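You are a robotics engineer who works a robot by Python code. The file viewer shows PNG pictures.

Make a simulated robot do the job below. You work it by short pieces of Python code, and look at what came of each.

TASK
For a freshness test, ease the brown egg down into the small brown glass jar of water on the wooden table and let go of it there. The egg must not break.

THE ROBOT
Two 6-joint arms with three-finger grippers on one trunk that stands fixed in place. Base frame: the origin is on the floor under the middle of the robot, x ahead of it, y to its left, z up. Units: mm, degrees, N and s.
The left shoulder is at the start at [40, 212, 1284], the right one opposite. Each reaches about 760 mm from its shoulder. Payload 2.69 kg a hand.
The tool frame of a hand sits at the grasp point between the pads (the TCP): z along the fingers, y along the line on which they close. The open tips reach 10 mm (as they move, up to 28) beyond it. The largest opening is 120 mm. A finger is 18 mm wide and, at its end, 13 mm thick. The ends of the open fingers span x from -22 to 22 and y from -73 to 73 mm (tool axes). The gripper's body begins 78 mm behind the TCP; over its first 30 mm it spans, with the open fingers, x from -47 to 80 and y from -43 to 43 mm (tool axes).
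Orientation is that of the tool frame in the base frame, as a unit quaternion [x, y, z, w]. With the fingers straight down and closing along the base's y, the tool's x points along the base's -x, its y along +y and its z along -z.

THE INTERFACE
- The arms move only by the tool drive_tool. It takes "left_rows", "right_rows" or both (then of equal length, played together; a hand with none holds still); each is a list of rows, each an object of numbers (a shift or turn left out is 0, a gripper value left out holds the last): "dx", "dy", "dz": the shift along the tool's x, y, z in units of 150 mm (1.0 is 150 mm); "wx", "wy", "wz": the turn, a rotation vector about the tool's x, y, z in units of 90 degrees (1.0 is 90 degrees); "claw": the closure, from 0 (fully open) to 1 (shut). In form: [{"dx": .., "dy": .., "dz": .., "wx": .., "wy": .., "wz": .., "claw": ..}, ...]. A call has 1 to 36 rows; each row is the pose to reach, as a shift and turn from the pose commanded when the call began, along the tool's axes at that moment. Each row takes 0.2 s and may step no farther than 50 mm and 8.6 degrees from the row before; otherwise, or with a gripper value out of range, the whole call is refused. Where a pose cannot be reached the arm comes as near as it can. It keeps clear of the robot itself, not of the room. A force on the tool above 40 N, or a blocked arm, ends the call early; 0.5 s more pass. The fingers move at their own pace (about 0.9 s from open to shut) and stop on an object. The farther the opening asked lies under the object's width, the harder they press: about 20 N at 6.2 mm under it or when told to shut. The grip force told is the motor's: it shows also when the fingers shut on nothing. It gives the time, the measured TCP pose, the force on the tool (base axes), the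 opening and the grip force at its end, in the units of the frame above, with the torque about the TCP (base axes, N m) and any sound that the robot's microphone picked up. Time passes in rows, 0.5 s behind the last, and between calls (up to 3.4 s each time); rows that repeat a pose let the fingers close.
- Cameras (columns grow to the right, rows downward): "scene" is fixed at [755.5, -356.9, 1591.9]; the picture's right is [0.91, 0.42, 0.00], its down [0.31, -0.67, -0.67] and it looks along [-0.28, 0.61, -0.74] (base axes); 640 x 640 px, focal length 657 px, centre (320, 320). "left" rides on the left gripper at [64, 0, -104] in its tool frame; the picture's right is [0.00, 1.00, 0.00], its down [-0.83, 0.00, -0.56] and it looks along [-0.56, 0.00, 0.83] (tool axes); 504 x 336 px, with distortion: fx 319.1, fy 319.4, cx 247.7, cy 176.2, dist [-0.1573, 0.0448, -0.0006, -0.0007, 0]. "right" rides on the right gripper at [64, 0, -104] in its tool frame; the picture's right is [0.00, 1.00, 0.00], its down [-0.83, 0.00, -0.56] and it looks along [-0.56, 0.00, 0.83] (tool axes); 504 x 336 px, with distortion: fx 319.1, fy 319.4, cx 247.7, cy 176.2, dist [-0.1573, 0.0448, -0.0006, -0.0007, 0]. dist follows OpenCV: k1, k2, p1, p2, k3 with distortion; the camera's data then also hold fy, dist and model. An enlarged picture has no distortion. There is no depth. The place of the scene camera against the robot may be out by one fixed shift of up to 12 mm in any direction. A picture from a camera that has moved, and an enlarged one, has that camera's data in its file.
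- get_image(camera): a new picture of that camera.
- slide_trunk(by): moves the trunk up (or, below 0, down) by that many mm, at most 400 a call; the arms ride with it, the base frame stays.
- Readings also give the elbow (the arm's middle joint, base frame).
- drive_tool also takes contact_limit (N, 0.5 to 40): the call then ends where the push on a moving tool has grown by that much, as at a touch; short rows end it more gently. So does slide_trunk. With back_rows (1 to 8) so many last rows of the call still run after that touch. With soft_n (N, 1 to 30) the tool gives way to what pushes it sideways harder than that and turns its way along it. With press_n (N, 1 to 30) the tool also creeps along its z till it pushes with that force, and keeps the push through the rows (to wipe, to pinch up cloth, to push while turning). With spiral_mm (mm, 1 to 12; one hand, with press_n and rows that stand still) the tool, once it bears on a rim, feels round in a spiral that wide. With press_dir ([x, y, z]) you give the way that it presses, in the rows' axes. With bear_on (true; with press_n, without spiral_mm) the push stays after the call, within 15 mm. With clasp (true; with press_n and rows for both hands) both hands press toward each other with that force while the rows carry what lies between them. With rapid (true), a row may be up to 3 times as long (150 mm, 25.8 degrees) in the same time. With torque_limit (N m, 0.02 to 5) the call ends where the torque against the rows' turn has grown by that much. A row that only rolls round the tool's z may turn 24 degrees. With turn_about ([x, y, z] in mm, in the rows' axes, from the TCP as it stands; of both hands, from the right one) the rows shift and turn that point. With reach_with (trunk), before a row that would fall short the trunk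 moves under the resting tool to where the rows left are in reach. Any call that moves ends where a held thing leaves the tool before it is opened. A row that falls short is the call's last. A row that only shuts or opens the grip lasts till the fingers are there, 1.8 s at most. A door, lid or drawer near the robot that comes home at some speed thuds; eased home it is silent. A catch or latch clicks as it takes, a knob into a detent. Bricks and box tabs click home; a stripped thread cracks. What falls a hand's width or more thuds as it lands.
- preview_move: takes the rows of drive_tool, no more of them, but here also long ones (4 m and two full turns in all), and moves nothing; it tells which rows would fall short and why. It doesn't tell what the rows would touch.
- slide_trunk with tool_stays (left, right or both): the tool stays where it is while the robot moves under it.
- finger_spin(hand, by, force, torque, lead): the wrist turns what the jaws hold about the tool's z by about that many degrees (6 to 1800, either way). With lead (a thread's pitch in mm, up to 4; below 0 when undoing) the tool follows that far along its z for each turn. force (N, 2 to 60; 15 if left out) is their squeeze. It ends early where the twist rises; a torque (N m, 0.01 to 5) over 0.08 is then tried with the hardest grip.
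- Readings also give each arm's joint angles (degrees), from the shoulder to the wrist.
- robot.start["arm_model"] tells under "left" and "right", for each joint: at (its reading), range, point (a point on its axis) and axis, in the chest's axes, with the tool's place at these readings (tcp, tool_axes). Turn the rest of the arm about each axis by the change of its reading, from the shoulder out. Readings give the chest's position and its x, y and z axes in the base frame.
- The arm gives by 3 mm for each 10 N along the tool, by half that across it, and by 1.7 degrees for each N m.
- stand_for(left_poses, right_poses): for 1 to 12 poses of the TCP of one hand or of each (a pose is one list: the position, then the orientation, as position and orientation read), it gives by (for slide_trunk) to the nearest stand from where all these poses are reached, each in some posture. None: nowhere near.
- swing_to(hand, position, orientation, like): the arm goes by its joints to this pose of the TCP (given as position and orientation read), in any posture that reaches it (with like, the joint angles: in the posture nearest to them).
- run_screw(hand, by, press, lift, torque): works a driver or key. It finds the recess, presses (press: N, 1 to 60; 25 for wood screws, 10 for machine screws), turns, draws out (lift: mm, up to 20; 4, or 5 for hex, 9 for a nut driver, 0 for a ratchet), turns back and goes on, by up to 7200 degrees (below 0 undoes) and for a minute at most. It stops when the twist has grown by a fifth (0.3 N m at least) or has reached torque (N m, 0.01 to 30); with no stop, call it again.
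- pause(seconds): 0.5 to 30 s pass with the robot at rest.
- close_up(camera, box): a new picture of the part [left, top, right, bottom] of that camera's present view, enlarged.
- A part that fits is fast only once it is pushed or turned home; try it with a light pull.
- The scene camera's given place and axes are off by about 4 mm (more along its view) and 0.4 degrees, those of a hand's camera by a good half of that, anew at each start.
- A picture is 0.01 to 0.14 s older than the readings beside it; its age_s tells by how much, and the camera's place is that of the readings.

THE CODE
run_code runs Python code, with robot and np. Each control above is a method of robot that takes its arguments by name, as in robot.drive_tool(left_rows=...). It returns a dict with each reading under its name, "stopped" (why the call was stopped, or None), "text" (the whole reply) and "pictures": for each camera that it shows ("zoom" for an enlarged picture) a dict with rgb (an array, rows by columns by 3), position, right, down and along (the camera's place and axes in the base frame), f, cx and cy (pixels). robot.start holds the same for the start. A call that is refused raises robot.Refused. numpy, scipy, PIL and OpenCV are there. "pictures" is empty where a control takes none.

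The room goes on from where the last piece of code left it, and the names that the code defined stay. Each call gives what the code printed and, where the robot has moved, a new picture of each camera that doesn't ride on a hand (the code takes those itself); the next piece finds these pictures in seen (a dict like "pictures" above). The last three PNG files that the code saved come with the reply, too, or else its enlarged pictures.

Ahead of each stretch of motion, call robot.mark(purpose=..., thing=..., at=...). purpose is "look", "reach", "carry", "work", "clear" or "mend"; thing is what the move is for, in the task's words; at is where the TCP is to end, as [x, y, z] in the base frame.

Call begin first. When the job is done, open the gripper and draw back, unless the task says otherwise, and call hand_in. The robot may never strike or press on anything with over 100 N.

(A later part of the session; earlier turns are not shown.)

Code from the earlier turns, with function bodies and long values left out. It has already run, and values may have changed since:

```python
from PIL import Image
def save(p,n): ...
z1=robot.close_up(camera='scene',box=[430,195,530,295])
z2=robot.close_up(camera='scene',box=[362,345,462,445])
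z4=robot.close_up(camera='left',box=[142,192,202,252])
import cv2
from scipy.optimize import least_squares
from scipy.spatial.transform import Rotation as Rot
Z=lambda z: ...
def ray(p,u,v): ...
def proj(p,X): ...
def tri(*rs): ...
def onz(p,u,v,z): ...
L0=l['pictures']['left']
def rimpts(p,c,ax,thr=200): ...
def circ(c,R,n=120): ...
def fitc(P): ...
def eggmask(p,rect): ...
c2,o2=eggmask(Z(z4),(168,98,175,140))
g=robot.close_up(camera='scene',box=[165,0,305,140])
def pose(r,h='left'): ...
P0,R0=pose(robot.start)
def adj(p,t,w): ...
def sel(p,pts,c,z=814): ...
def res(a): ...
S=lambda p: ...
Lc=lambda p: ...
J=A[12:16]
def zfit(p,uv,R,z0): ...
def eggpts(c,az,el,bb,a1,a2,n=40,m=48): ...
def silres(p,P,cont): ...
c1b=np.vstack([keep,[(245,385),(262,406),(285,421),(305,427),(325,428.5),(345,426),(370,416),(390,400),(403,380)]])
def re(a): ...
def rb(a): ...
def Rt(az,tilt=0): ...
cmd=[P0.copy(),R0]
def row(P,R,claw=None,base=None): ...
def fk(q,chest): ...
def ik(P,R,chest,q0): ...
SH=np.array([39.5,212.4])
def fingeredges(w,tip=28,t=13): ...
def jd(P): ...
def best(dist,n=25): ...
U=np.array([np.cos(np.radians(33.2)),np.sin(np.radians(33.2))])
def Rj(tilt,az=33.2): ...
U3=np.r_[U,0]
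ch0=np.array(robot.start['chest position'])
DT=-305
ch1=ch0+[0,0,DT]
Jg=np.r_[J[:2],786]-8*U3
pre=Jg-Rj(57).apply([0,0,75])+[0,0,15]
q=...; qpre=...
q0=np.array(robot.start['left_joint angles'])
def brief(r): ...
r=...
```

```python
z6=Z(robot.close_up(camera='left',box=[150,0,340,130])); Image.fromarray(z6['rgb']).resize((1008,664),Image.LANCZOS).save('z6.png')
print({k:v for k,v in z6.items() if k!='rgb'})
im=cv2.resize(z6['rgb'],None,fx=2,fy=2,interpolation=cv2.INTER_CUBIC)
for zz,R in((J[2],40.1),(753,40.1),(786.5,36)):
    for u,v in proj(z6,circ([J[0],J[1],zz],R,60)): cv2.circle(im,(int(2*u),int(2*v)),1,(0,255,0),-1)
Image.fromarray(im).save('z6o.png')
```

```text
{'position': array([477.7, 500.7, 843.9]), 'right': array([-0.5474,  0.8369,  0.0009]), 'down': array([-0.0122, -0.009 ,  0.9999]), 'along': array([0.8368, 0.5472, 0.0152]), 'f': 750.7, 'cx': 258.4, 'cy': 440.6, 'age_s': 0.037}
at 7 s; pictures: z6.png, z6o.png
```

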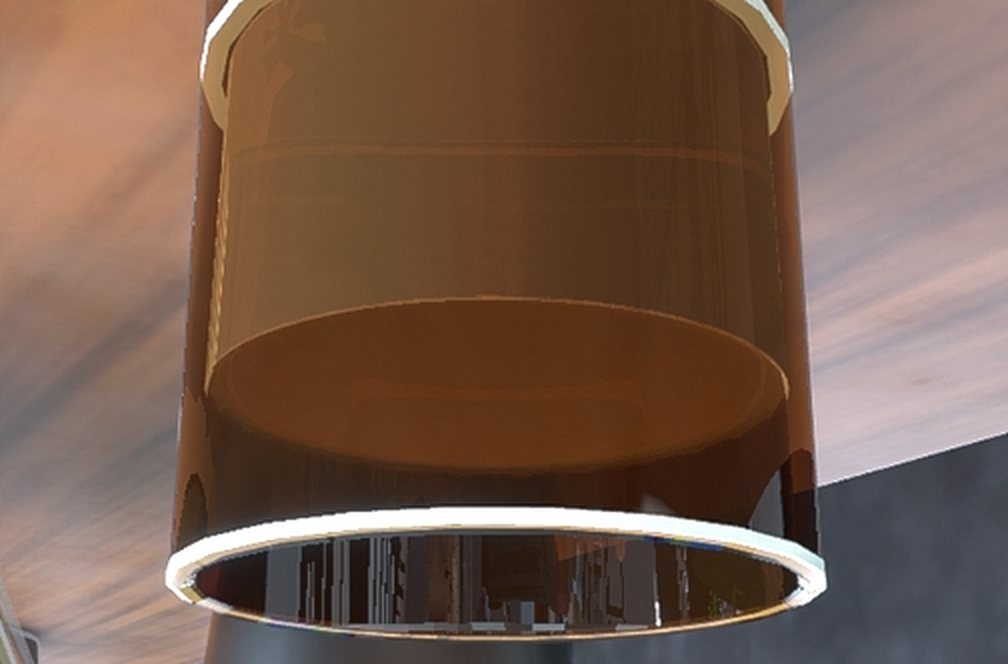

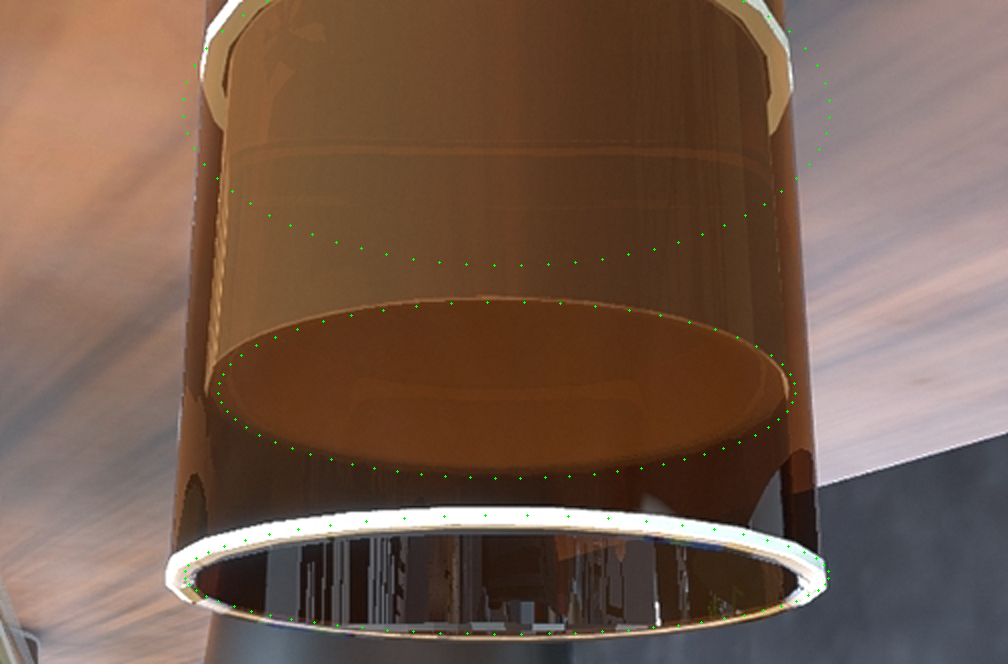

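```python
from scipy.spatial.transform import Slerp
V3=np.array([-U[1],U[0],0])
J0=np.r_[J[:2],809.4]-1.3*V3
def ease(n): 
    t=np.arange(1,n+1)/n; return t*t*(3-2*t)
def go(poses,claws=None,**kw):
    rows=[row(P,R,None if claws is None else claws[i]) for i,(P,R) in enumerate(poses)]
    pv=robot.preview_move(left_rows=rows)['text']
    if 'every row is in reach' not in pv: print('PREVIEW',pv); return None
    r=robot.drive_tool(left_rows=rows,**kw); brief(r)
    if r['stopped']: cmd[:]=pose(r)
    else: cmd[:]=[np.array(poses[-1][0],float),poses[-1][1]]
    Pm,Rm=pose(r); print('err',(Pm-poses[-1][0]).round(1),np.degrees((Rm*poses[-1][1].inv()).as_rotvec()).round(2))
    return r
def line(P,R,n):
    Pc,Rc=cmd; sl=Slerp([0,1],Rot.concatenate([Rc,R])); return [(Pc+(np.array(P)-Pc)*s,sl(min(s,1))) for s in ease(n)]
cmd[:]=pose(r)
Rg=Rot.from_rotvec(U3*np.radians(-3))*Rj(57)
Jg=np.r_[J0[:2],784.5]-8*U3
robot.mark(purpose='reach',thing='small brown glass jar of water',at=Jg.round(1).tolist())
r=go(line(Jg,Rg,8),claws=np.linspace(.03,.17,8))
h2=robot.get_image(camera='left')['pictures']['left']; save(h2,'h2.png')
z7=Z(robot.close_up(camera='scene',box=[410,180,530,300])); save(z7,'z7.png')
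```

```text
{'stopped': None, 'time': 8.8, 'left_position': [631.5, 599.1, 784.6], 'left_orientation': [-0.261, 0.839, 0.114, 0.463], 'left_force': [0.1, 0.0, 0.3], 'left_ft_torque': [0.01, 0.02, 0.0], 'left_opening': 98.6, 'left_finger_force': 0.1, 'left_joint angles': [62.8, 34.9, 0.0, 32.4, 13.1, -42.1, 6.1], 'chest position': [-0.2, 0.7, 977.9]}
  > left joints allow a turn about the tool's z of: [170.0, -160.0]
err [-1.3 -0.1  0.1] [ 0.05  0.12 -0.21]
at 9 s; pictures: scene, h2.png, z7.png
```

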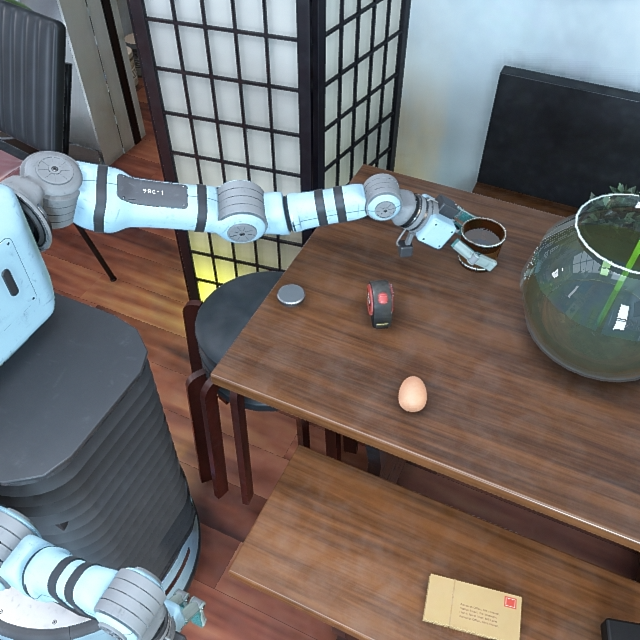

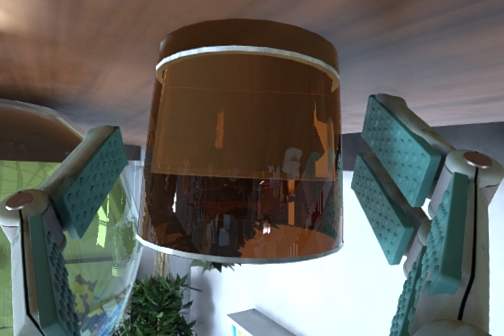

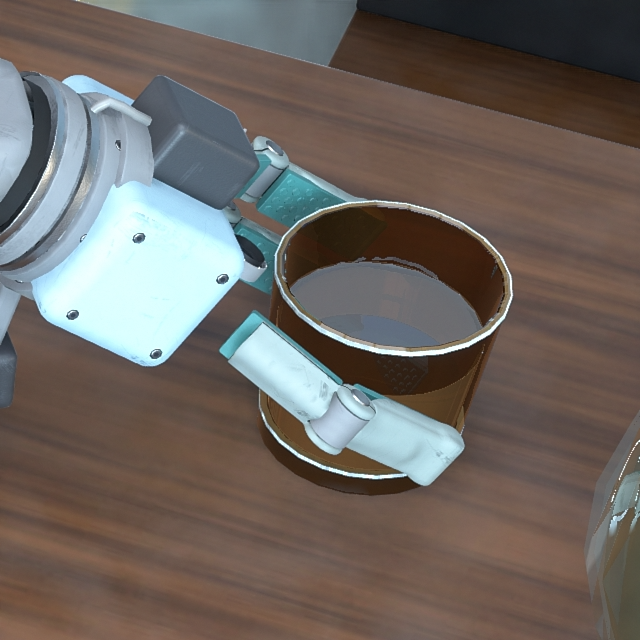

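```python
r=go([tuple(cmd)]*4,claws=[.25,.31,.345,.38])
h3=robot.get_image(camera='left')['pictures']['left']; save(h3,'h3.png')
z7=Z(robot.close_up(camera='scene',box=[410,180,530,300])); save(z7,'z7.png')
```

```text
{'stopped': None, 'time': 10.6, 'left_position': [631.4, 598.9, 784.8], 'left_orientation': [-0.261, 0.84, 0.113, 0.463], 'left_force': [0.1, 1.0, -0.9], 'left_ft_torque': [0.0, -0.01, 0.02], 'left_opening': 75.1, 'left_finger_force': 1.1, 'left_joint angles': [62.8, 34.8, 0.0, 32.5, 13.0, -42.4, 6.3], 'chest position': [-0.2, 0.8, 977.8]}
  > left joints allow a turn about the tool's z of: [170.0, -160.0]
err [-1.4 -0.3  0.3] [-0.06  0.14 -0.29]
at 11 s; pictures: scene, h3.png, z7.png
```

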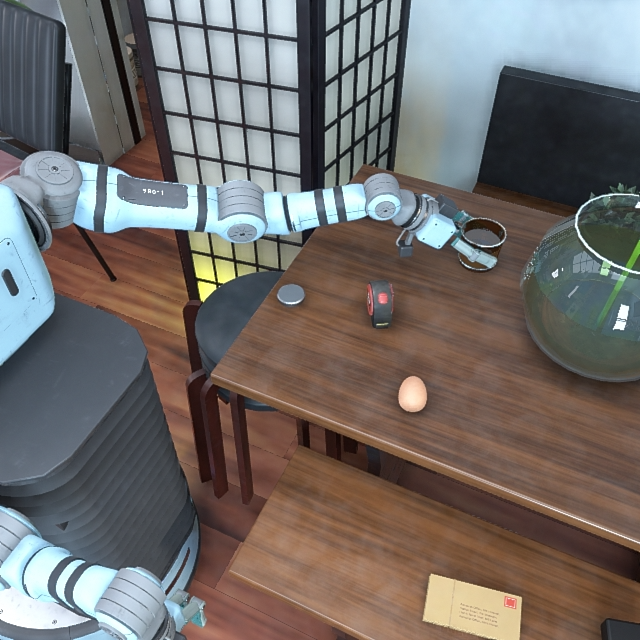

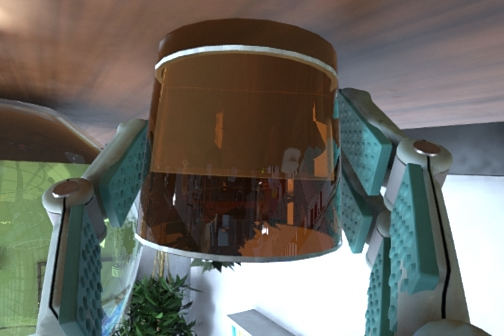

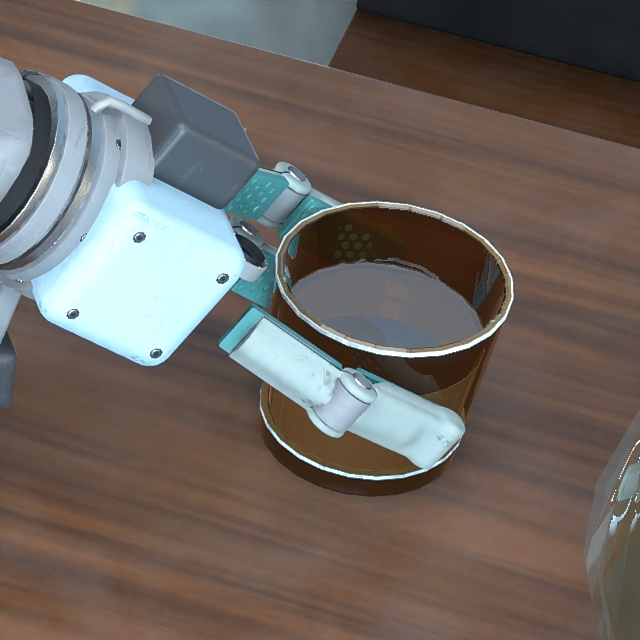

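```python
r=go([tuple(cmd)],claws=[.42])
if r['left_finger_force']>7:
    T=Jg-43*U3
    robot.mark(purpose='carry',thing='small brown glass jar of water',at=T.round(1).tolist())
    n=9; ps=[(P+[0,0,3*np.sin(np.pi*(i+1)/n)],R) for i,(P,R) in enumerate(line(T,Rg,n))]
    r=go(ps)
h3=robot.get_image(camera='left')['pictures']['left']; save(h3,'h3.png')
z8=Z(robot.close_up(camera='scene',box=[400,190,520,310])); save(z8,'z8.png')
def jarfit(p,c,z=809.4):
    pts=np.argwhere(p['rgb'].min(2)>205)[:,::-1]; p=S(p)
    P=np.array([onz(p,u,v,z) for u,v in pts[::2]])
    for w in (6,3,1.5):
        rr=np.hypot(*(P[:,:2]-c[:2]).T); c,s=fitc(P[abs(rr-40)<w])
    return c,s
j0=jarfit(Z(z1),J0)[0]; j1=jarfit(z8,J0-42*U3); print(j0,j1,np.linalg.norm(j1[0][:2]-j0[:2]))
```

```text
{'stopped': None, 'time': 11.2, 'left_position': [631.5, 599.0, 784.9], 'left_orientation': [-0.262, 0.839, 0.114, 0.462], 'left_force': [0.1, -0.2, 0.1], 'left_ft_torque': [-0.04, -0.03, -0.04], 'left_opening': 75.1, 'left_finger_force': 17.7, 'left_joint angles': [62.9, 34.8, 0.0, 32.2, 13.0, -42.2, 6.2], 'chest position': [-0.3, 0.7, 977.9]}
  > left joints allow a turn about the tool's z of: [170.0, -160.0]
err [-1.3 -0.2  0.4] [-0.03  0.2  -0.1 ]
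{'stopped': None, 'time': 13.3, 'left_position': [597.3, 575.1, 784.4], 'left_orientation': [-0.261, 0.839, 0.114, 0.463], 'left_force': [0.1, -0.4, -2.3], 'left_ft_torque': [-0.04, 0.06, 0.04], 'left_opening': 75.1, 'left_finger_force': 16.9, 'left_joint angles': [45.6, 38.5, 0.0, 62.4, 15.1, -56.7, 17.8], 'chest position': [0.1, 1.1, 977.9]}
  > left joints allow a turn about the tool's z of: [190.0, -150.0]
err [ 0.5 -0.6 -0.1] [ 0.05  0.12 -0.21]
[638.93 604.64  40.  ] (array([605.26, 580.21,  40.  ]), np.float64(0.5)) 41.59920431931354
at 13 s; pictures: scene, h3.png, z8.png
```

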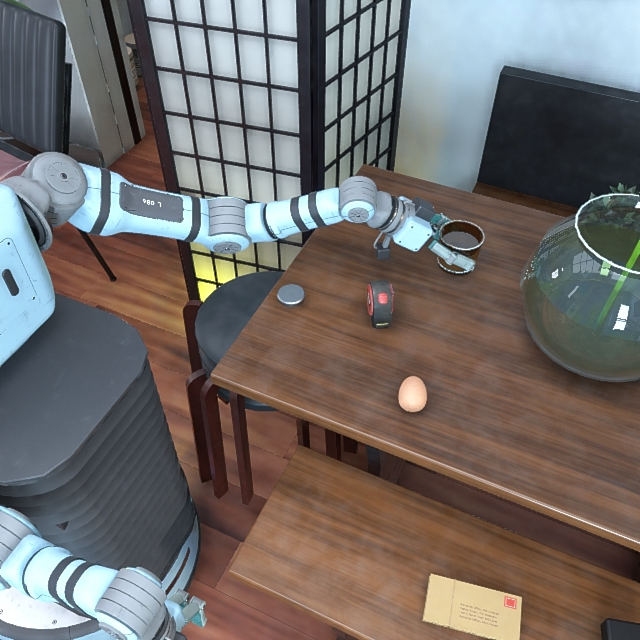

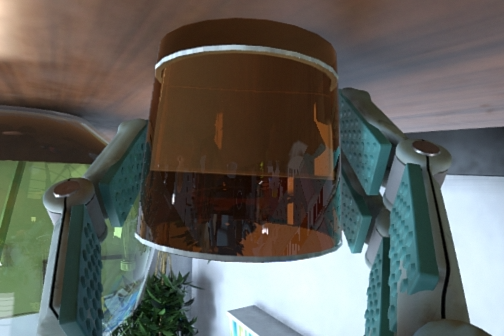

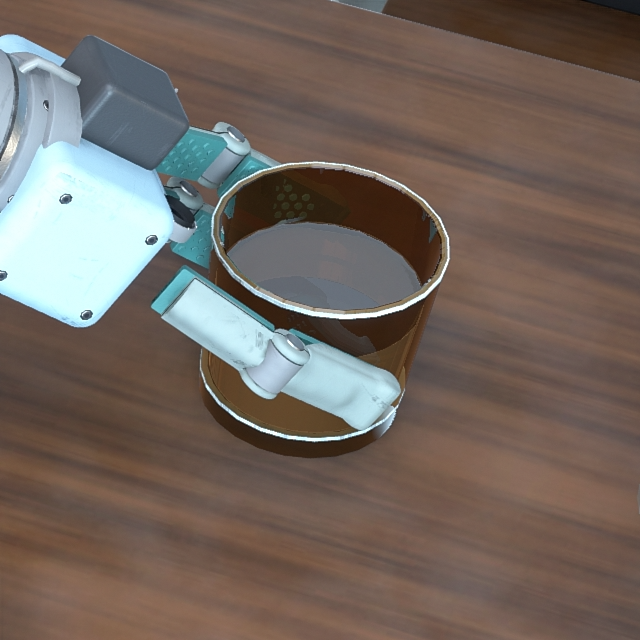

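```python
sm=lambda t:(lambda s:s*s*(3-2*s))(float(np.clip(t,0,1)))
def pol(P): d=P[:2]-SH; return np.array([np.hypot(*d),np.arctan2(d[1],d[0]),P[2]])
def unpol(a): return np.r_[SH+a[0]*np.array([np.cos(a[1]),np.sin(a[1])]),a[2]]
Re=Rt(17,18); Ec=np.array([637.5,235,762.]); Epre=Ec-Re.apply([0,0,23+55])
Pa,Ra=cmd[0].copy(),cmd[1]; a0,a1=pol(Pa),pol(Epre); sl=Slerp([0,1],Rot.concatenate([Ra,Re]))
ps=[];cl=[]
for i in range(1,20):
    s1,s2,s3=sm(i/6),sm((i-4)/14),sm((i-12)/7)
    a=a0+(a1-a0)*s2; a[2]=a0[2]+(880-a0[2])*s1+(a1[2]-880)*s3; a[0]-=12*(s1-s3)
    ps.append((unpol(a),sl(s2))); cl.append(.15+(.48-.15)*sm((i-8)/8))
q=np.array(r['left_joint angles']); ok=True
for i,(P,R) in enumerate(ps):
    q,e=ik(P,R,ch1,q); pts=fk(q,ch1)[2]; pp=ps[i-1] if i else cmd
    st=np.linalg.norm(P-pp[0]),np.degrees((R*pp[1].inv()).magnitude()); ok&=st[0]<50 and st[1]<8.6 and e<1
    print(P.round(0),np.round(st,1),q.round(0),'cam',(P+R.apply([85,0,-115])).round(0))
print(ok)
```

```text
[596. 575. 792.] [7.1 0. ] [ 46.  39.   0.  63.  15. -57.  18.] cam [477. 497. 783.]
[594. 574. 809.] [17.8  0. ] [ 47.  39.   0.  65.  15. -61.  18.] cam [475. 495. 801.]
[592. 572. 832.] [23.2  0. ] [ 49.  40.   0.  67.  16. -65.  17.] cam [473. 494. 824.]
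[589. 571. 855.] [23.2  0. ] [ 52.  40.   0.  69.  16. -68.  17.] cam [470. 492. 847.]
[589. 564. 873.] [18.8  1.6] [ 54.  40.   0.  70.  16. -72.  14.] cam [468. 489. 865.]
[593. 550. 880.] [16.9  4.5] [ 56.  39.   0.  71.  16. -75.  10.] cam [467. 482. 875.]
[600. 528. 880.] [23.   6.9] [ 57.  37.   0.  71.  16. -77.   3.] cam [468. 472. 879.]
[606. 499. 880.] [29.1  8.9] [ 59.  34.   0.  71.  16. -81.  -5.] cam [469. 460. 886.]
[613. 466. 880.] [33.5 10.3] [ 61.  30.   0.  71.  16. -86. -14.] cam [472. 447. 896.]
[618. 431. 880.] [36.2 11.3] [ 64.  26.   0.  70.  14. -91. -24.] cam [477. 431. 909.]
[620. 394. 880.] [37.2 11.8] [ 67.  22.   0.  68.  12. -96. -34.] cam [485. 414. 923.]
[620. 357. 880.] [36.6 11.8] [  70.   17.    0.   65.    9. -100.  -44.] cam [495. 395. 938.]
[619. 322. 878.] [34.5 11.3] [  73.   13.    0.   62.    5. -104.  -53.] cam [507. 374. 950.]
[618. 292. 871.] [31.5 10.3] [  75.    8.    0.   58.    2. -106.  -60.] cam [520. 353. 957.]
[616. 266. 863.] [27.5  8.9] [  76.    5.    0.   53.   -1. -107.  -66.] cam [533. 333. 958.]
[614. 245. 853.] [22.2  6.9] [  77.    2.    0.   49.   -4. -107.  -71.] cam [544. 315. 957.]
[613. 233. 845.] [15.6  4.5] [  78.    0.    0.   46.   -5. -106.  -74.] cam [551. 303. 953.]
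[614. 228. 839.] [7.8 1.6] [  78.   -1.    0.   44.   -6. -105.  -75.] cam [555. 299. 948.]
[614. 228. 836.] [2.5 0. ] [  78.   -1.    0.   44.   -6. -105.  -75.] cam [556. 299. 946.]
False
at 13 s; pictures: none, as the robot has not moved
```

```python
ps=[(Pa,Ra)]*2;cl=[.3,.15]
for i in range(1,26):
    s1,s2,s3=sm(i/6),sm((i-4)/21),sm((i-17)/8)
    a=a0+(a1-a0)*s2; a[2]=a0[2]+(880-a0[2])*s1+(a1[2]-880)*s3; a[0]-=12*(s1-s3)
    ps.append((unpol(a),sl(s2))); cl.append(.15+(.48-.15)*sm((i-11)/9))
robot.mark(purpose='clear',thing='small brown glass jar of water',at=Pa.round(1).tolist())
r=go(ps[:2],cl[:2])
robot.mark(purpose='reach',thing='brown egg',at=(Ec-Re.apply([0,0,23])).round(1).tolist())
r=go(ps[2:],cl[2:])
h4=robot.get_image(camera='left')['pictures']['left']; save(h4,'h4.png')
z9=Z(robot.close_up(camera='left',box=[130,10,370,170])); Image.fromarray(z9['rgb']).resize((1008,664),Image.LANCZOS).save('z9.png')
z10=Z(robot.close_up(camera='scene',box=[330,300,460,430])); save(z10,'z10.png')
z8=Z(robot.close_up(camera='scene',box=[410,195,510,295])); j1=jarfit(z8,J0-42*U3); print(j1,np.linalg.norm(j1[0][:2]-j0[:2]))
```

```text
{'stopped': None, 'time': 14.6, 'left_position': [597.0, 575.1, 784.4], 'left_orientation': [-0.263, 0.84, 0.114, 0.462], 'left_force': [-0.1, 0.5, -0.1], 'left_ft_torque': [-0.01, -0.02, 0.0], 'left_opening': 101.8, 'left_finger_force': 0.0, 'left_joint angles': [45.6, 38.5, 0.0, 62.2, 15.2, -56.6, 17.7], 'chest position': [-0.2, 0.6, 977.9]}
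  > left joints allow a turn about the tool's z of: [190.0, -150.0]
err [ 0.2 -0.6 -0.1] [-0.1   0.24 -0.04]
{'stopped': None, 'time': 19.9, 'left_position': [612.4, 227.6, 835.1], 'left_orientation': [0.587, 0.795, 0.124, 0.091], 'left_force': [0.0, -0.3, 0.0], 'left_ft_torque': [0.02, 0.02, 0.0], 'left_opening': 64.2, 'left_finger_force': 0.1, 'left_joint angles': [77.1, -0.6, 0.0, 45.3, -5.7, -105.4, -74.7], 'chest position': [-0.1, 0.4, 977.8]}
  > left joints allow a turn about the tool's z of: [90.0, -240.0]
err [-2.  -0.4 -1.1] [-0.04  0.31  0.13]
(array([605.16, 580.02,  40.01]), np.float64(0.49)) 41.791832934198986
at 20 s; pictures: scene, h4.png, z9.png, z10.png
```

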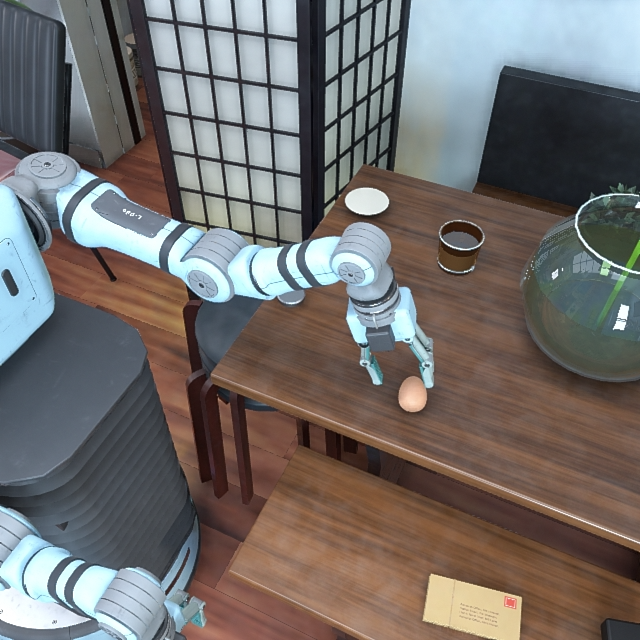

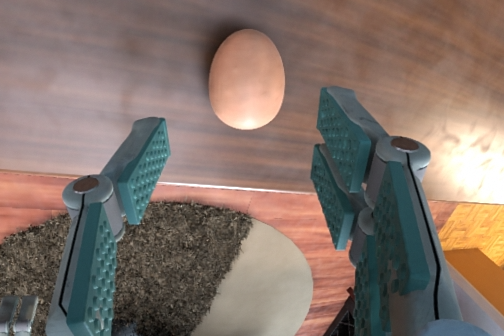

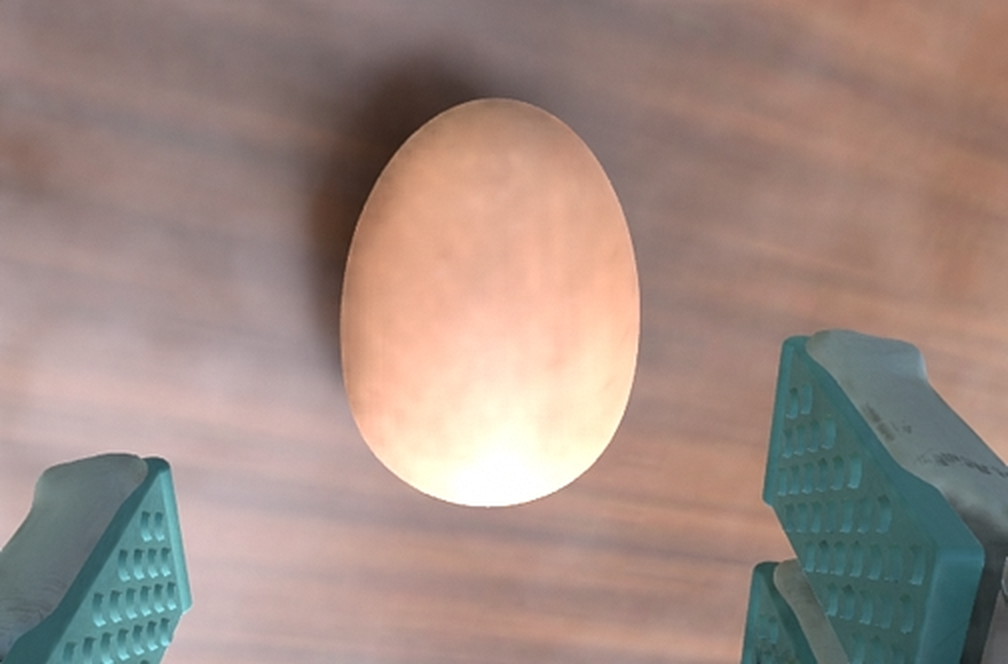

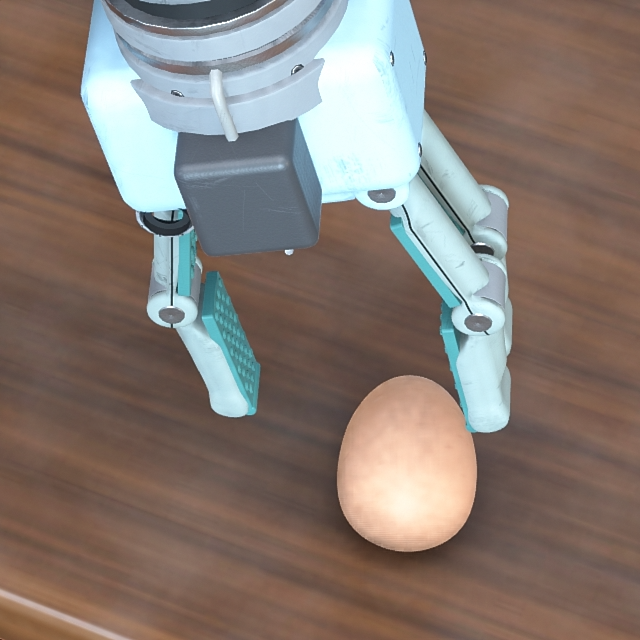

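```python
Pm,Rm=pose(r)
def onx(p,uv,x,Pm,Rm):
    o,d=ray(p,*uv); o=Rm.inv().apply(o-Pm); d=Rm.inv().apply(d); return (o+d*(x-o[0])/d[0]).round(1)
print('hand cam: pair tip',onx(z9,(783/2,339/2),22,Pm,Rm),onx(z9,(763/2,499/2),4,Pm,Rm),onx(z9,(754/2,566/2),-4,Pm,Rm),'single',onx(z9,(168/2,460/2),9,Pm,Rm),onx(z9,(191/2,607/2),-9,Pm,Rm))
print('outer',onx(z9,(920/2,348/2),21,Pm,Rm),onx(z9,(40/2,476/2),8,Pm,Rm))
print('pad root',onx(h4,(360,140),22,Pm,Rm),onx(h4,(349,192),4,Pm,Rm),onx(h4,(131,182),9,Pm,Rm),onx(h4,(139,223),-9,Pm,Rm))
print('open tips',onx(L0,(403,105),22,P0,R0),onx(L0,(393,146),4,P0,R0),onx(L0,(87,138),9,P0,R0),onx(L0,(97,175),-9,P0,R0))
print('scene',onx(S(z10),(256,414),-9,Pm,Rm),onx(S(z10),(470,431),-22,Pm,Rm),onx(S(z10),(211,400),-5,Pm,Rm),onx(S(z10),(510,415),-18,Pm,Rm))
c3,o3=eggmask(z9,(165,43,160,216)); c4,o4=eggmask(z10,(332,370,150,186))
Image.fromarray(np.vstack([o3,o4[340:580,100:604]])).save('eggm.png')
def eggpts2(c,az,el,bb,a,k,n=50,m=60):
    t=np.linspace(0,np.pi,n)[:,None]; ph=np.linspace(0,2*np.pi,m,endpoint=False)[None]
    s=a*np.cos(t)+0*ph; r=bb*np.sin(t)*(1-k*np.cos(t))
    return Rot.from_euler('ZY',[az,-el],degrees=True).apply(np.stack([s,r*np.cos(ph),r*np.sin(ph)],-1).reshape(-1,3))+c
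def re(a):
    P=eggpts2(a[:3],*a[3:8]); return np.r_[silres(S(Z(z2)),P+a[8:11],c1b),silres(Lc(Z(z4)),P+a[11:14],c2),silres(z9,P,c3),a[8:14]*.3]
o=least_squares(re,[636,239,762,105,1,21.5,28,.1]+[0]*6); EG=o.x; print(EG.round(2),o.fun.std())
ax=Rot.from_euler('ZY',[EG[3],-EG[4]],degrees=True).apply([1,0,0]); cs=np.linspace(-1,1,2001); rr=EG[5]*np.sqrt(1-cs**2)*(1-EG[7]*cs)
Ew=EG[:3]+ax*EG[6]*cs[rr.argmax()]; print('widest',Ew,2*rr.max(),'tool',Rm.inv().apply(Ew-Pm))
```

```text
hand cam: pair tip [22.  30.2 26.2] [ 4.  30.  25.2] [-4.  29.7 24.2] single [  9.  -36.6  25.4] [ -9.  -36.3  24. ]
outer [21.  44.8 26.1] [  8.  -50.5  23.5]
pad root [ 22.   32.5 -21.1] [  4.   31.9 -22.3] [  9.  -36.6 -23.4] [ -9.  -38.1 -22.2]
open tips [22.  62.4 13.4] [ 4.  62.  12.2] [  9.  -66.7  11.4] [ -9.  -66.8  10.7]
scene [ -9.  -32.4  29. ] [-22.   33.2  28.6] [ -5.  -45.9  25.5] [-18.   45.   27.6]
[629.99 243.84 764.19 106.94   9.8   21.77  29.02   0.14   5.93  -2.07  -2.73   2.17  -2.67   1.58] 0.3260612820212263
widest [631.10445986 240.17473447 763.53180364] 43.9523541601931 tool [ 6.44571888 -1.19522588 74.74631522]
at 20 s; pictures: eggm.png
```

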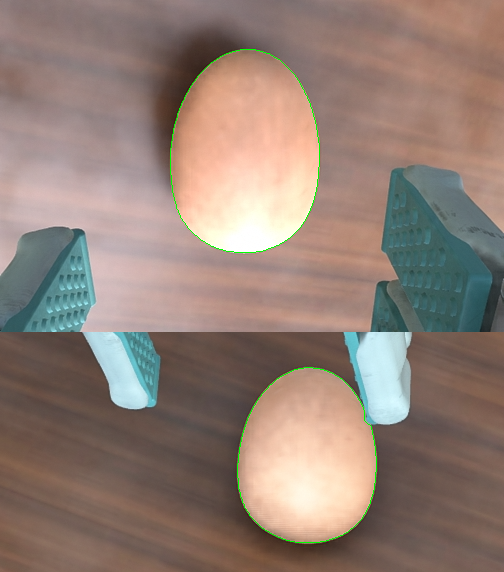

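```python
za=Z(robot.close_up(camera='left',box=[60,105,200,235])); Image.fromarray(za['rgb']).resize((1008,664),Image.LANCZOS).save('za.png')
zb=Z(robot.close_up(camera='left',box=[295,78,440,258])); Image.fromarray(zb['rgb']).resize((1008,664),Image.LANCZOS).save('zb.png')
zc=Z(robot.close_up(camera='scene',box=[352,325,444,417])); Image.fromarray(zc['rgb']).resize((1280,1280),Image.LANCZOS).save('zc.png')
print(Rm.inv().apply(za['position']-Pm),Rm.inv().apply(za['along']),Rm.inv().apply(za['right']))
```

```text
[  64.08539267   -0.19406519 -102.86809411] [-0.55545838 -0.00271273  0.83151602] [-0.00520114  0.99996151 -0.00010348]
at 20 s; pictures: za.png, zb.png, zc.png
```

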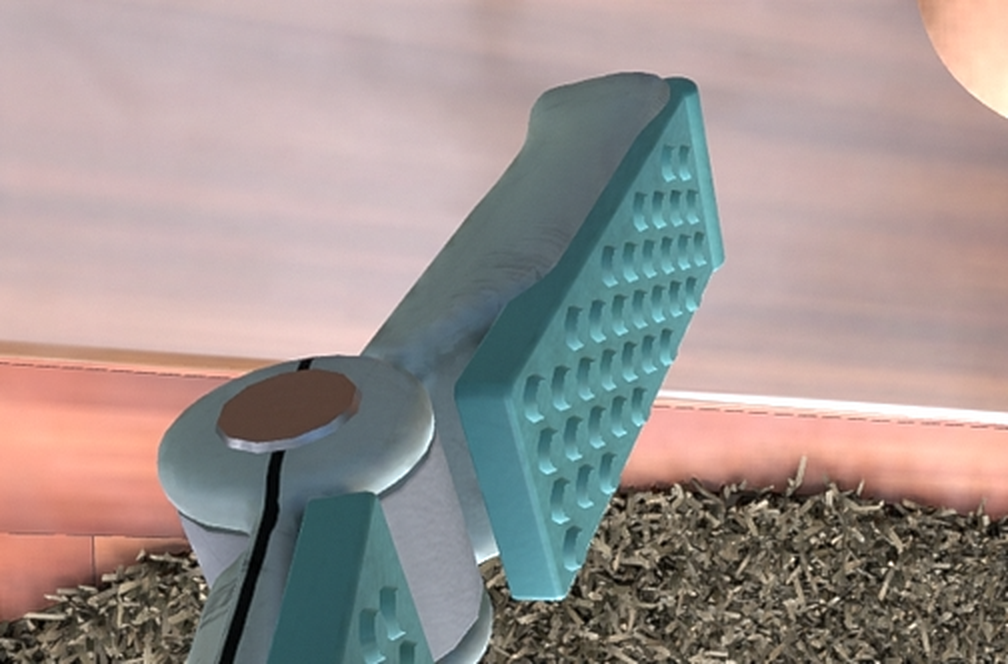

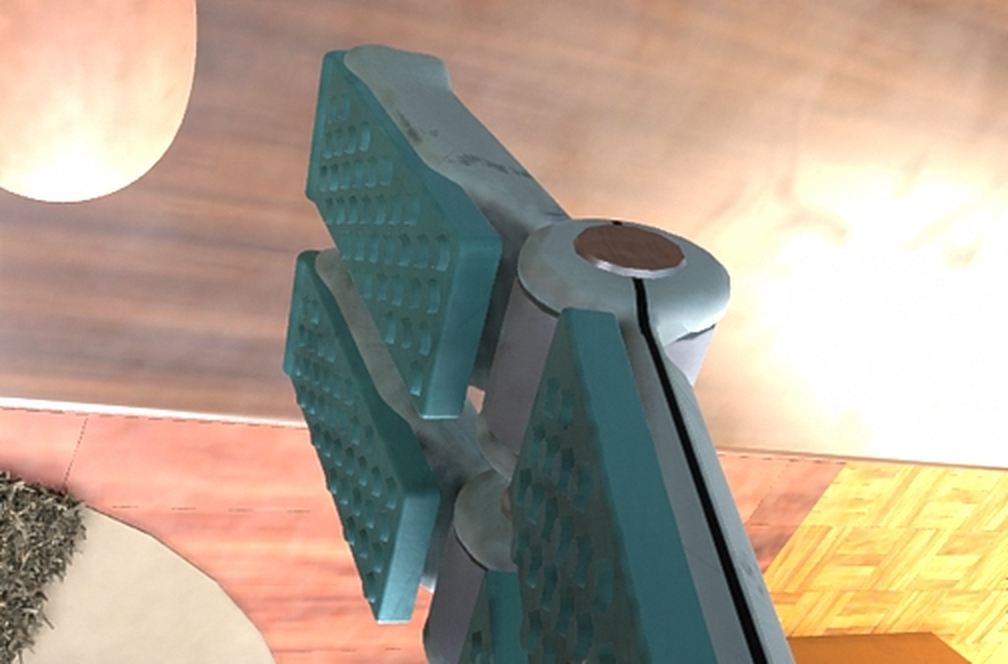

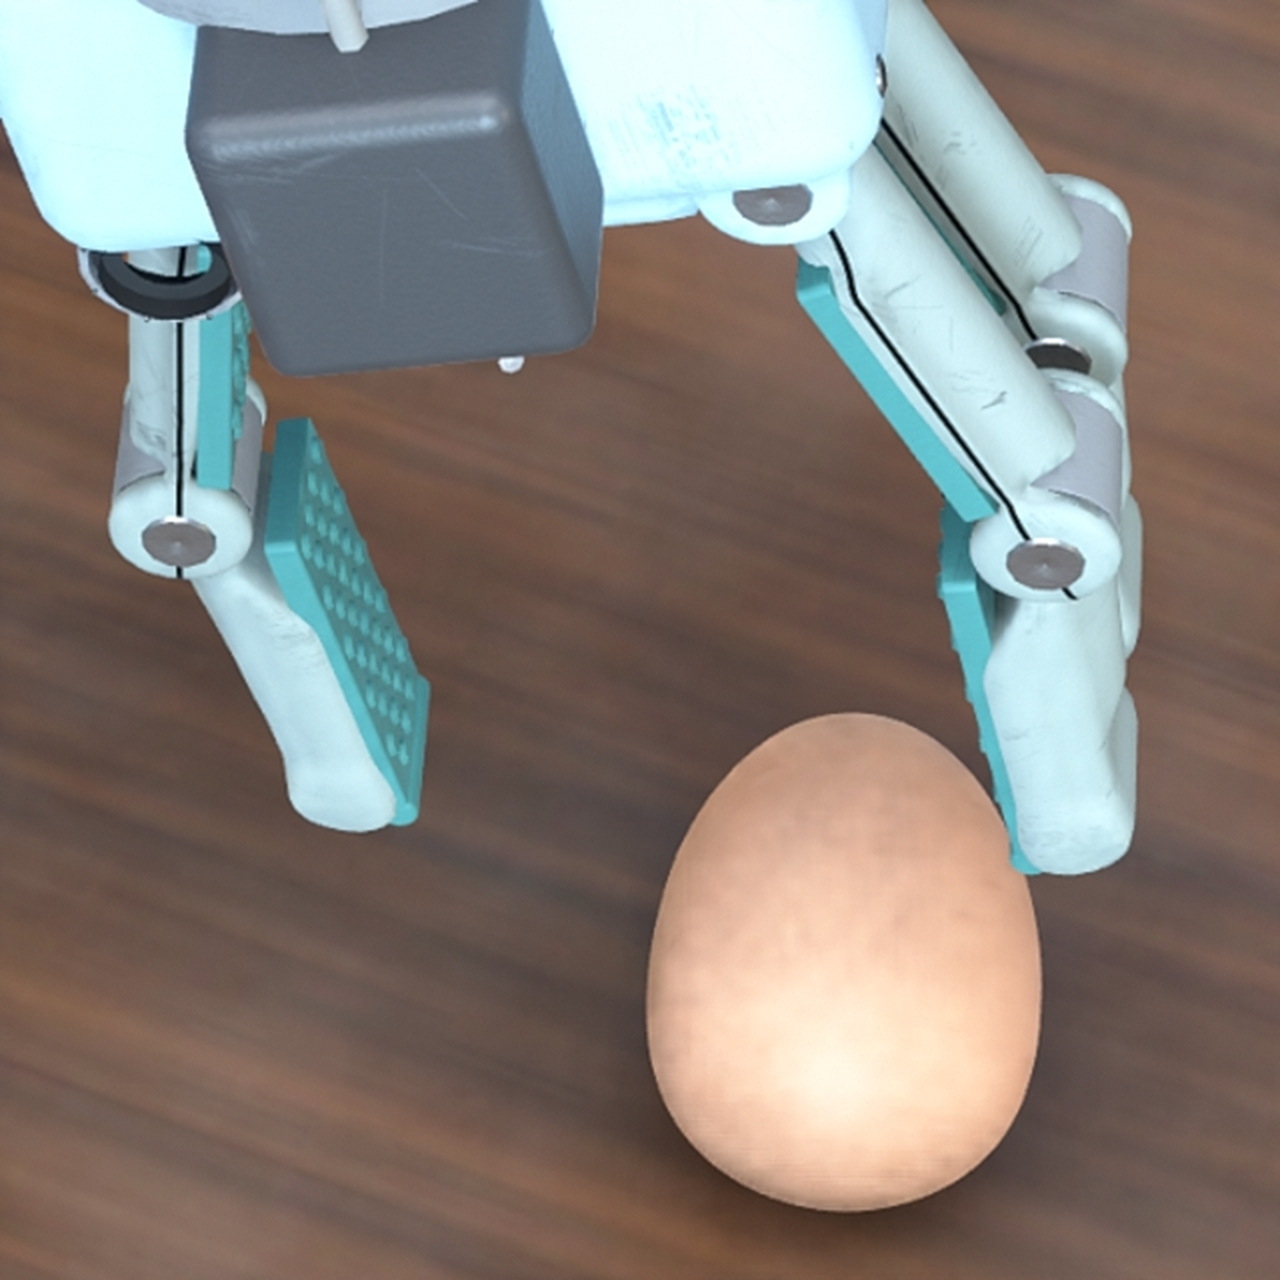

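```python
def totool(p,Pm,Rm):
    q=dict(p); q['position']=Rm.inv().apply(p['position']-Pm)
    for k in('right','down','along'): q[k]=Rm.inv().apply(p[k])
    return q
HC0=totool(za,Pm,Rm)
def hc(p,t,w):
    q=dict(p); q.update({k:HC0[k] for k in('position','right','down','along')}); return adj(q,t,w)
def und(p,uv):
    K=np.array([[p['f'],0,p['cx']],[0,p['fy'],p['cy']],[0,0,1]]); a=cv2.undistortPoints(np.array([[uv]],float),K,np.array(p['dist']))[0,0]; return a*p['f']+[p['cx'],p['cy']]
obsH=[(za,9,-1,0,(695,79)),(za,-9,-1,0,(724,267)),(za,9,-1,1,(510,388)),(za,-9,-1,1,(565,601)),
      (zb,22,1,0,(325,51)),(zb,4,1,0,(305,195)),(zb,-4,1,0,(298,252)),(zb,-22,1,0,(283,373)),(zb,22,1,1,(462,238)),(zb,4,1,1,(421,418)),(zb,-4,1,1,(405,490)),(zb,-22,1,1,(376,623))]
obsS=[(-9,-1,0,(416,823)),(9,-1,0,(429,679)),(9,-1,1,(308,416)),(-9,-1,1,(297,546)),(-22,1,0,(1016,872)),(-22,1,1,(944,594))]
obsO=[(22,1,(403,105)),(4,1,(393,146)),(9,-1,(87,138)),(-9,-1,(97,175))]
def rc(a):
    t,w,ts=a[0:3],a[3:6],a[6:9]; hw,tip,ln,tipo=a[9:13]; e=a[13:21]
    out=[t/2.5,w/.3,ts/4,[(hw-32.6)/.7,(tipo-10)/1]]
    for p,x,s,k,uv in obsH: out.append((proj(hc(p,t,w),[x,s*hw,tip-k*ln])[0]-np.array(uv)/2)/p['f']*120/.3)
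    sp=adj(totool(S(zc),Pm,Rm),ts,[0,0,0])
    for x,s,k,uv in obsS: out.append((proj(sp,[x,s*hw,tip-k*ln])[0]-np.array(uv)/2)/sp['f']*950/.4)
    for x,s,uv in obsO: out.append((proj(hc(L0,t,w),[x,s*(hw+27.9),tipo])[0]-und(L0,uv))/319*120/1)
    P=eggpts2(e[:3],*e[3:8])
    out+=[silres(hc(z9,t,w),P,c3)/.4,silres(adj(totool(S(z10),Pm,Rm),ts,[0,0,0]),P,c4)/.4]
    return np.concatenate(out)
o=least_squares(rc,[0]*9+[32.6,27,47,10, 8,0,75,0,5,21.7,28.5,.12]); B=o.x; print(B.round(2),o.cost)
e=B[13:]; axT=Rot.from_euler('ZY',[e[3],-e[4]],degrees=True).apply([1,0,0]); rr=e[5]*np.sqrt(1-cs**2)*(1-e[7]*cs)
EwT=e[:3]+axT*e[6]*cs[rr.argmax()]; print('widest tool',EwT,2*rr.max(),'base',Pm+Rm.apply(EwT),'axis',Rm.apply(axT))
PB=Pm+Rm.apply(eggpts2(e[:3],*e[3:8])); print('egg z range',PB[:,2].min(),PB[:,2].max())
H=lambda p:hc(p,B[0:3],B[3:6])
```

```text
[ -2.91   2.09   3.11  -0.4    0.56  -0.15   0.76  -0.12  -2.73  33.12  25.36  47.4    9.67   9.09   2.4   77.88   3.02 -10.29  21.9   29.09   0.14] 72.76361433996212
widest tool [ 5.17630357  2.19692764 78.59385402] 44.237248736629674 base [635.6834723  240.25984189 760.89607274] axis [-0.29395675  0.93739913  0.18674127]
egg z range 738.5804953962436 783.2885655605597
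at 20 s; pictures: none, as the robot has not moved
```

```python
T=cmd[0]+Rm.apply([5.5,2.0,57.5])
robot.mark(purpose='reach',thing='brown egg',at=T.round(1).tolist())
r=go(line(T,Re,8),claws=[.535]*8)
def look(box):
    global h5,z11,z12
    h5=robot.get_image(camera='left')['pictures']['left']
    z11=Z(robot.close_up(camera='left',box=[110,50,390,236])); Image.fromarray(z11['rgb']).resize((1008,664),Image.LANCZOS).save('z11.png')
    z12=Z(robot.close_up(camera='scene',box=box)); save(z12,'z12.png')
look([362,335,462,435])
```

```text
{'stopped': None, 'time': 21.9, 'left_position': [630.0, 238.5, 781.0], 'left_orientation': [0.587, 0.795, 0.124, 0.091], 'left_force': [1.0, -0.3, -0.4], 'left_ft_torque': [-0.02, 0.01, 0.01], 'left_opening': 56.2, 'left_finger_force': 0.2, 'left_joint angles': [76.5, 0.7, 0.0, 33.2, -4.9, -92.7, -74.5], 'chest position': [-0.1, 0.5, 977.9]}
  > left joints allow a turn about the tool's z of: [90.0, -240.0]
err [-1.3 -0.5 -1. ] [-0.04  0.31  0.13]
at 22 s; pictures: scene, z11.png, z12.png
```

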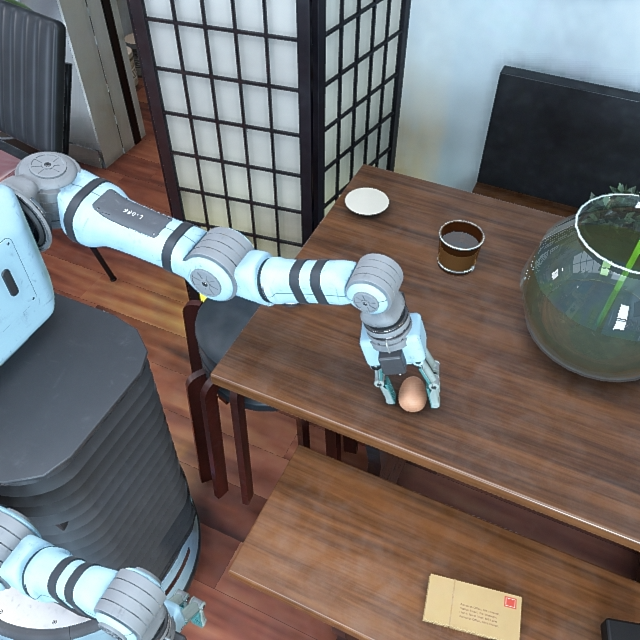

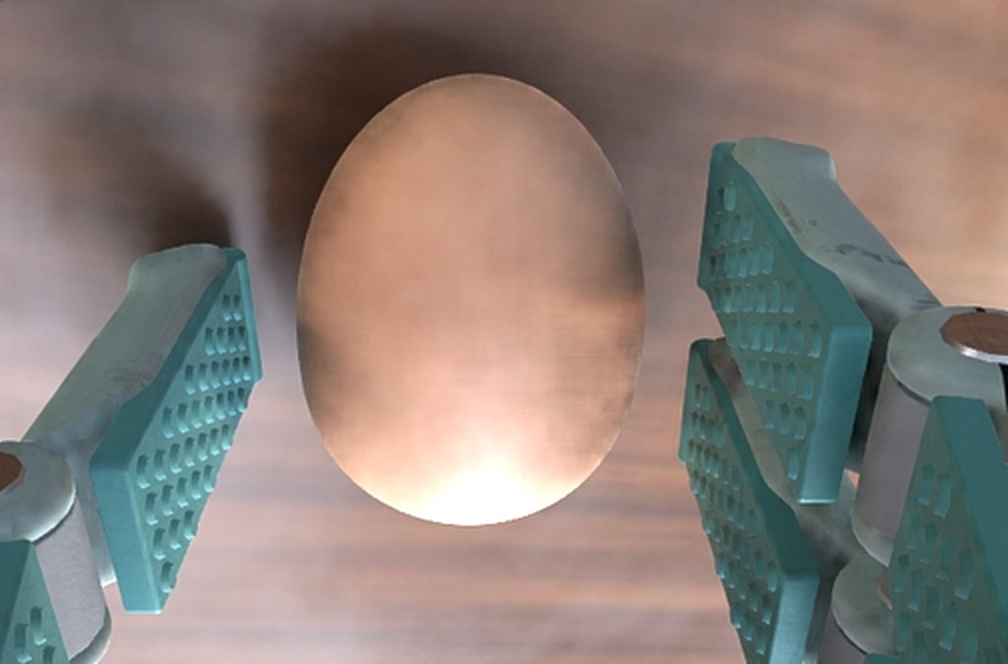

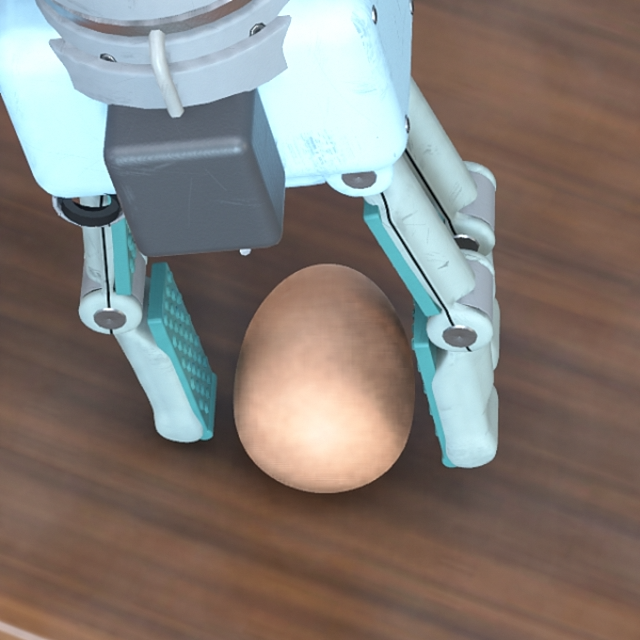

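```python
cw=lambda w:1-w/120
r=go([tuple(cmd)]*4,claws=[cw(51),cw(47.4),cw(43.9),cw(40.4)])
look([362,335,462,435])
```

```text
{'stopped': None, 'time': 23.1, 'left_position': [630.2, 239.5, 780.9], 'left_orientation': [0.587, 0.795, 0.124, 0.09], 'left_force': [-0.7, 0.1, 0.4], 'left_ft_torque': [-0.01, 0.05, 0.0], 'left_opening': 41.9, 'left_finger_force': 2.6, 'left_joint angles': [76.7, 0.8, 0.0, 32.7, -4.8, -92.5, -74.6], 'chest position': [-0.1, 0.5, 977.8]}
  > left joints allow a turn about the tool's z of: [90.0, -240.0]
err [-1.1  0.5 -1.1] [0.03 0.4  0.14]
at 23 s; pictures: scene, z11.png, z12.png
```

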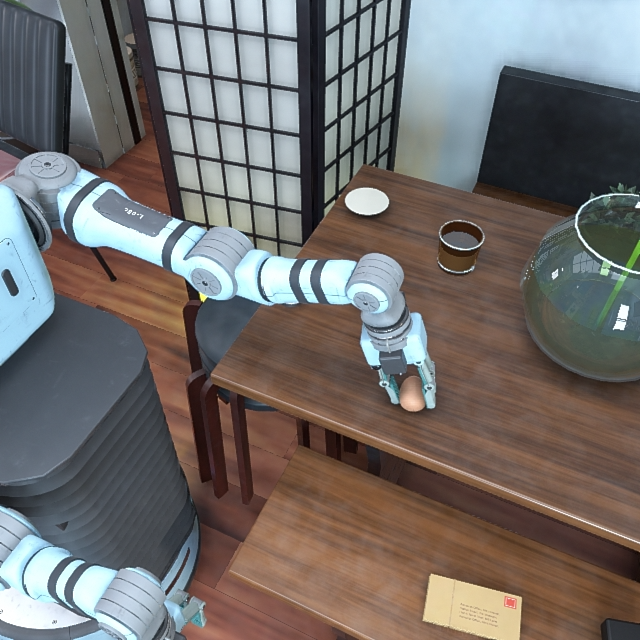

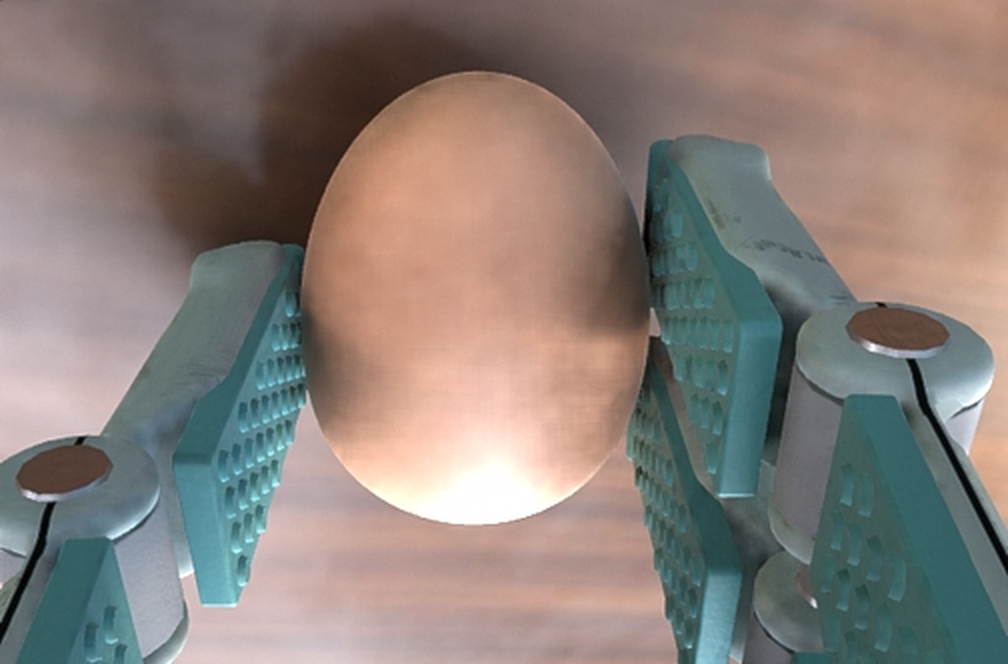

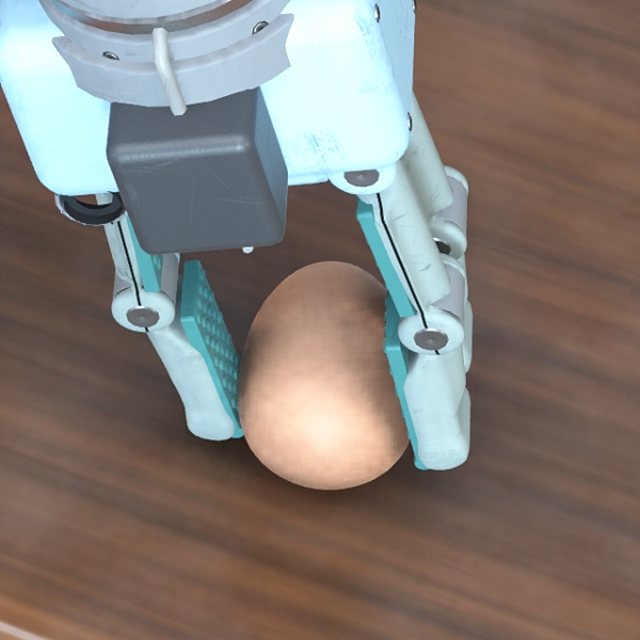

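```python
z11a=z11; c5,_=eggmask(z11,(146,30,184,238))
J1=np.r_[j1[0][:2],809.4]-1.3*V3
robot.mark(purpose='carry',thing='brown egg',at=np.r_[J1[:2],820].round(1).tolist())
r=go(line(cmd[0]+[0,0,7],Re,3))
look([362,335,462,435])
c6,_=eggmask(z11,(146,30,184,238)); print(c5.min(0),c5.max(0),c6.min(0),c6.max(0))
```

```text
{'stopped': None, 'time': 24.1, 'left_position': [630.3, 238.4, 788.4], 'left_orientation': [0.587, 0.795, 0.124, 0.091], 'left_force': [-0.3, -0.4, 0.0], 'left_ft_torque': [0.03, 0.01, 0.03], 'left_opening': 41.9, 'left_finger_force': 2.5, 'left_joint angles': [77.6, 0.7, 0.0, 32.6, -4.9, -93.2, -74.6], 'chest position': [-0.1, 0.5, 977.9]}
  > left joints allow a turn about the tool's z of: [90.0, -240.0]
err [-1.  -0.6 -0.6] [-0.04  0.31  0.13]
[147.  36.] [326. 261.] [148.  36.] [325. 261.]
at 24 s; pictures: scene, z11.png, z12.png
```

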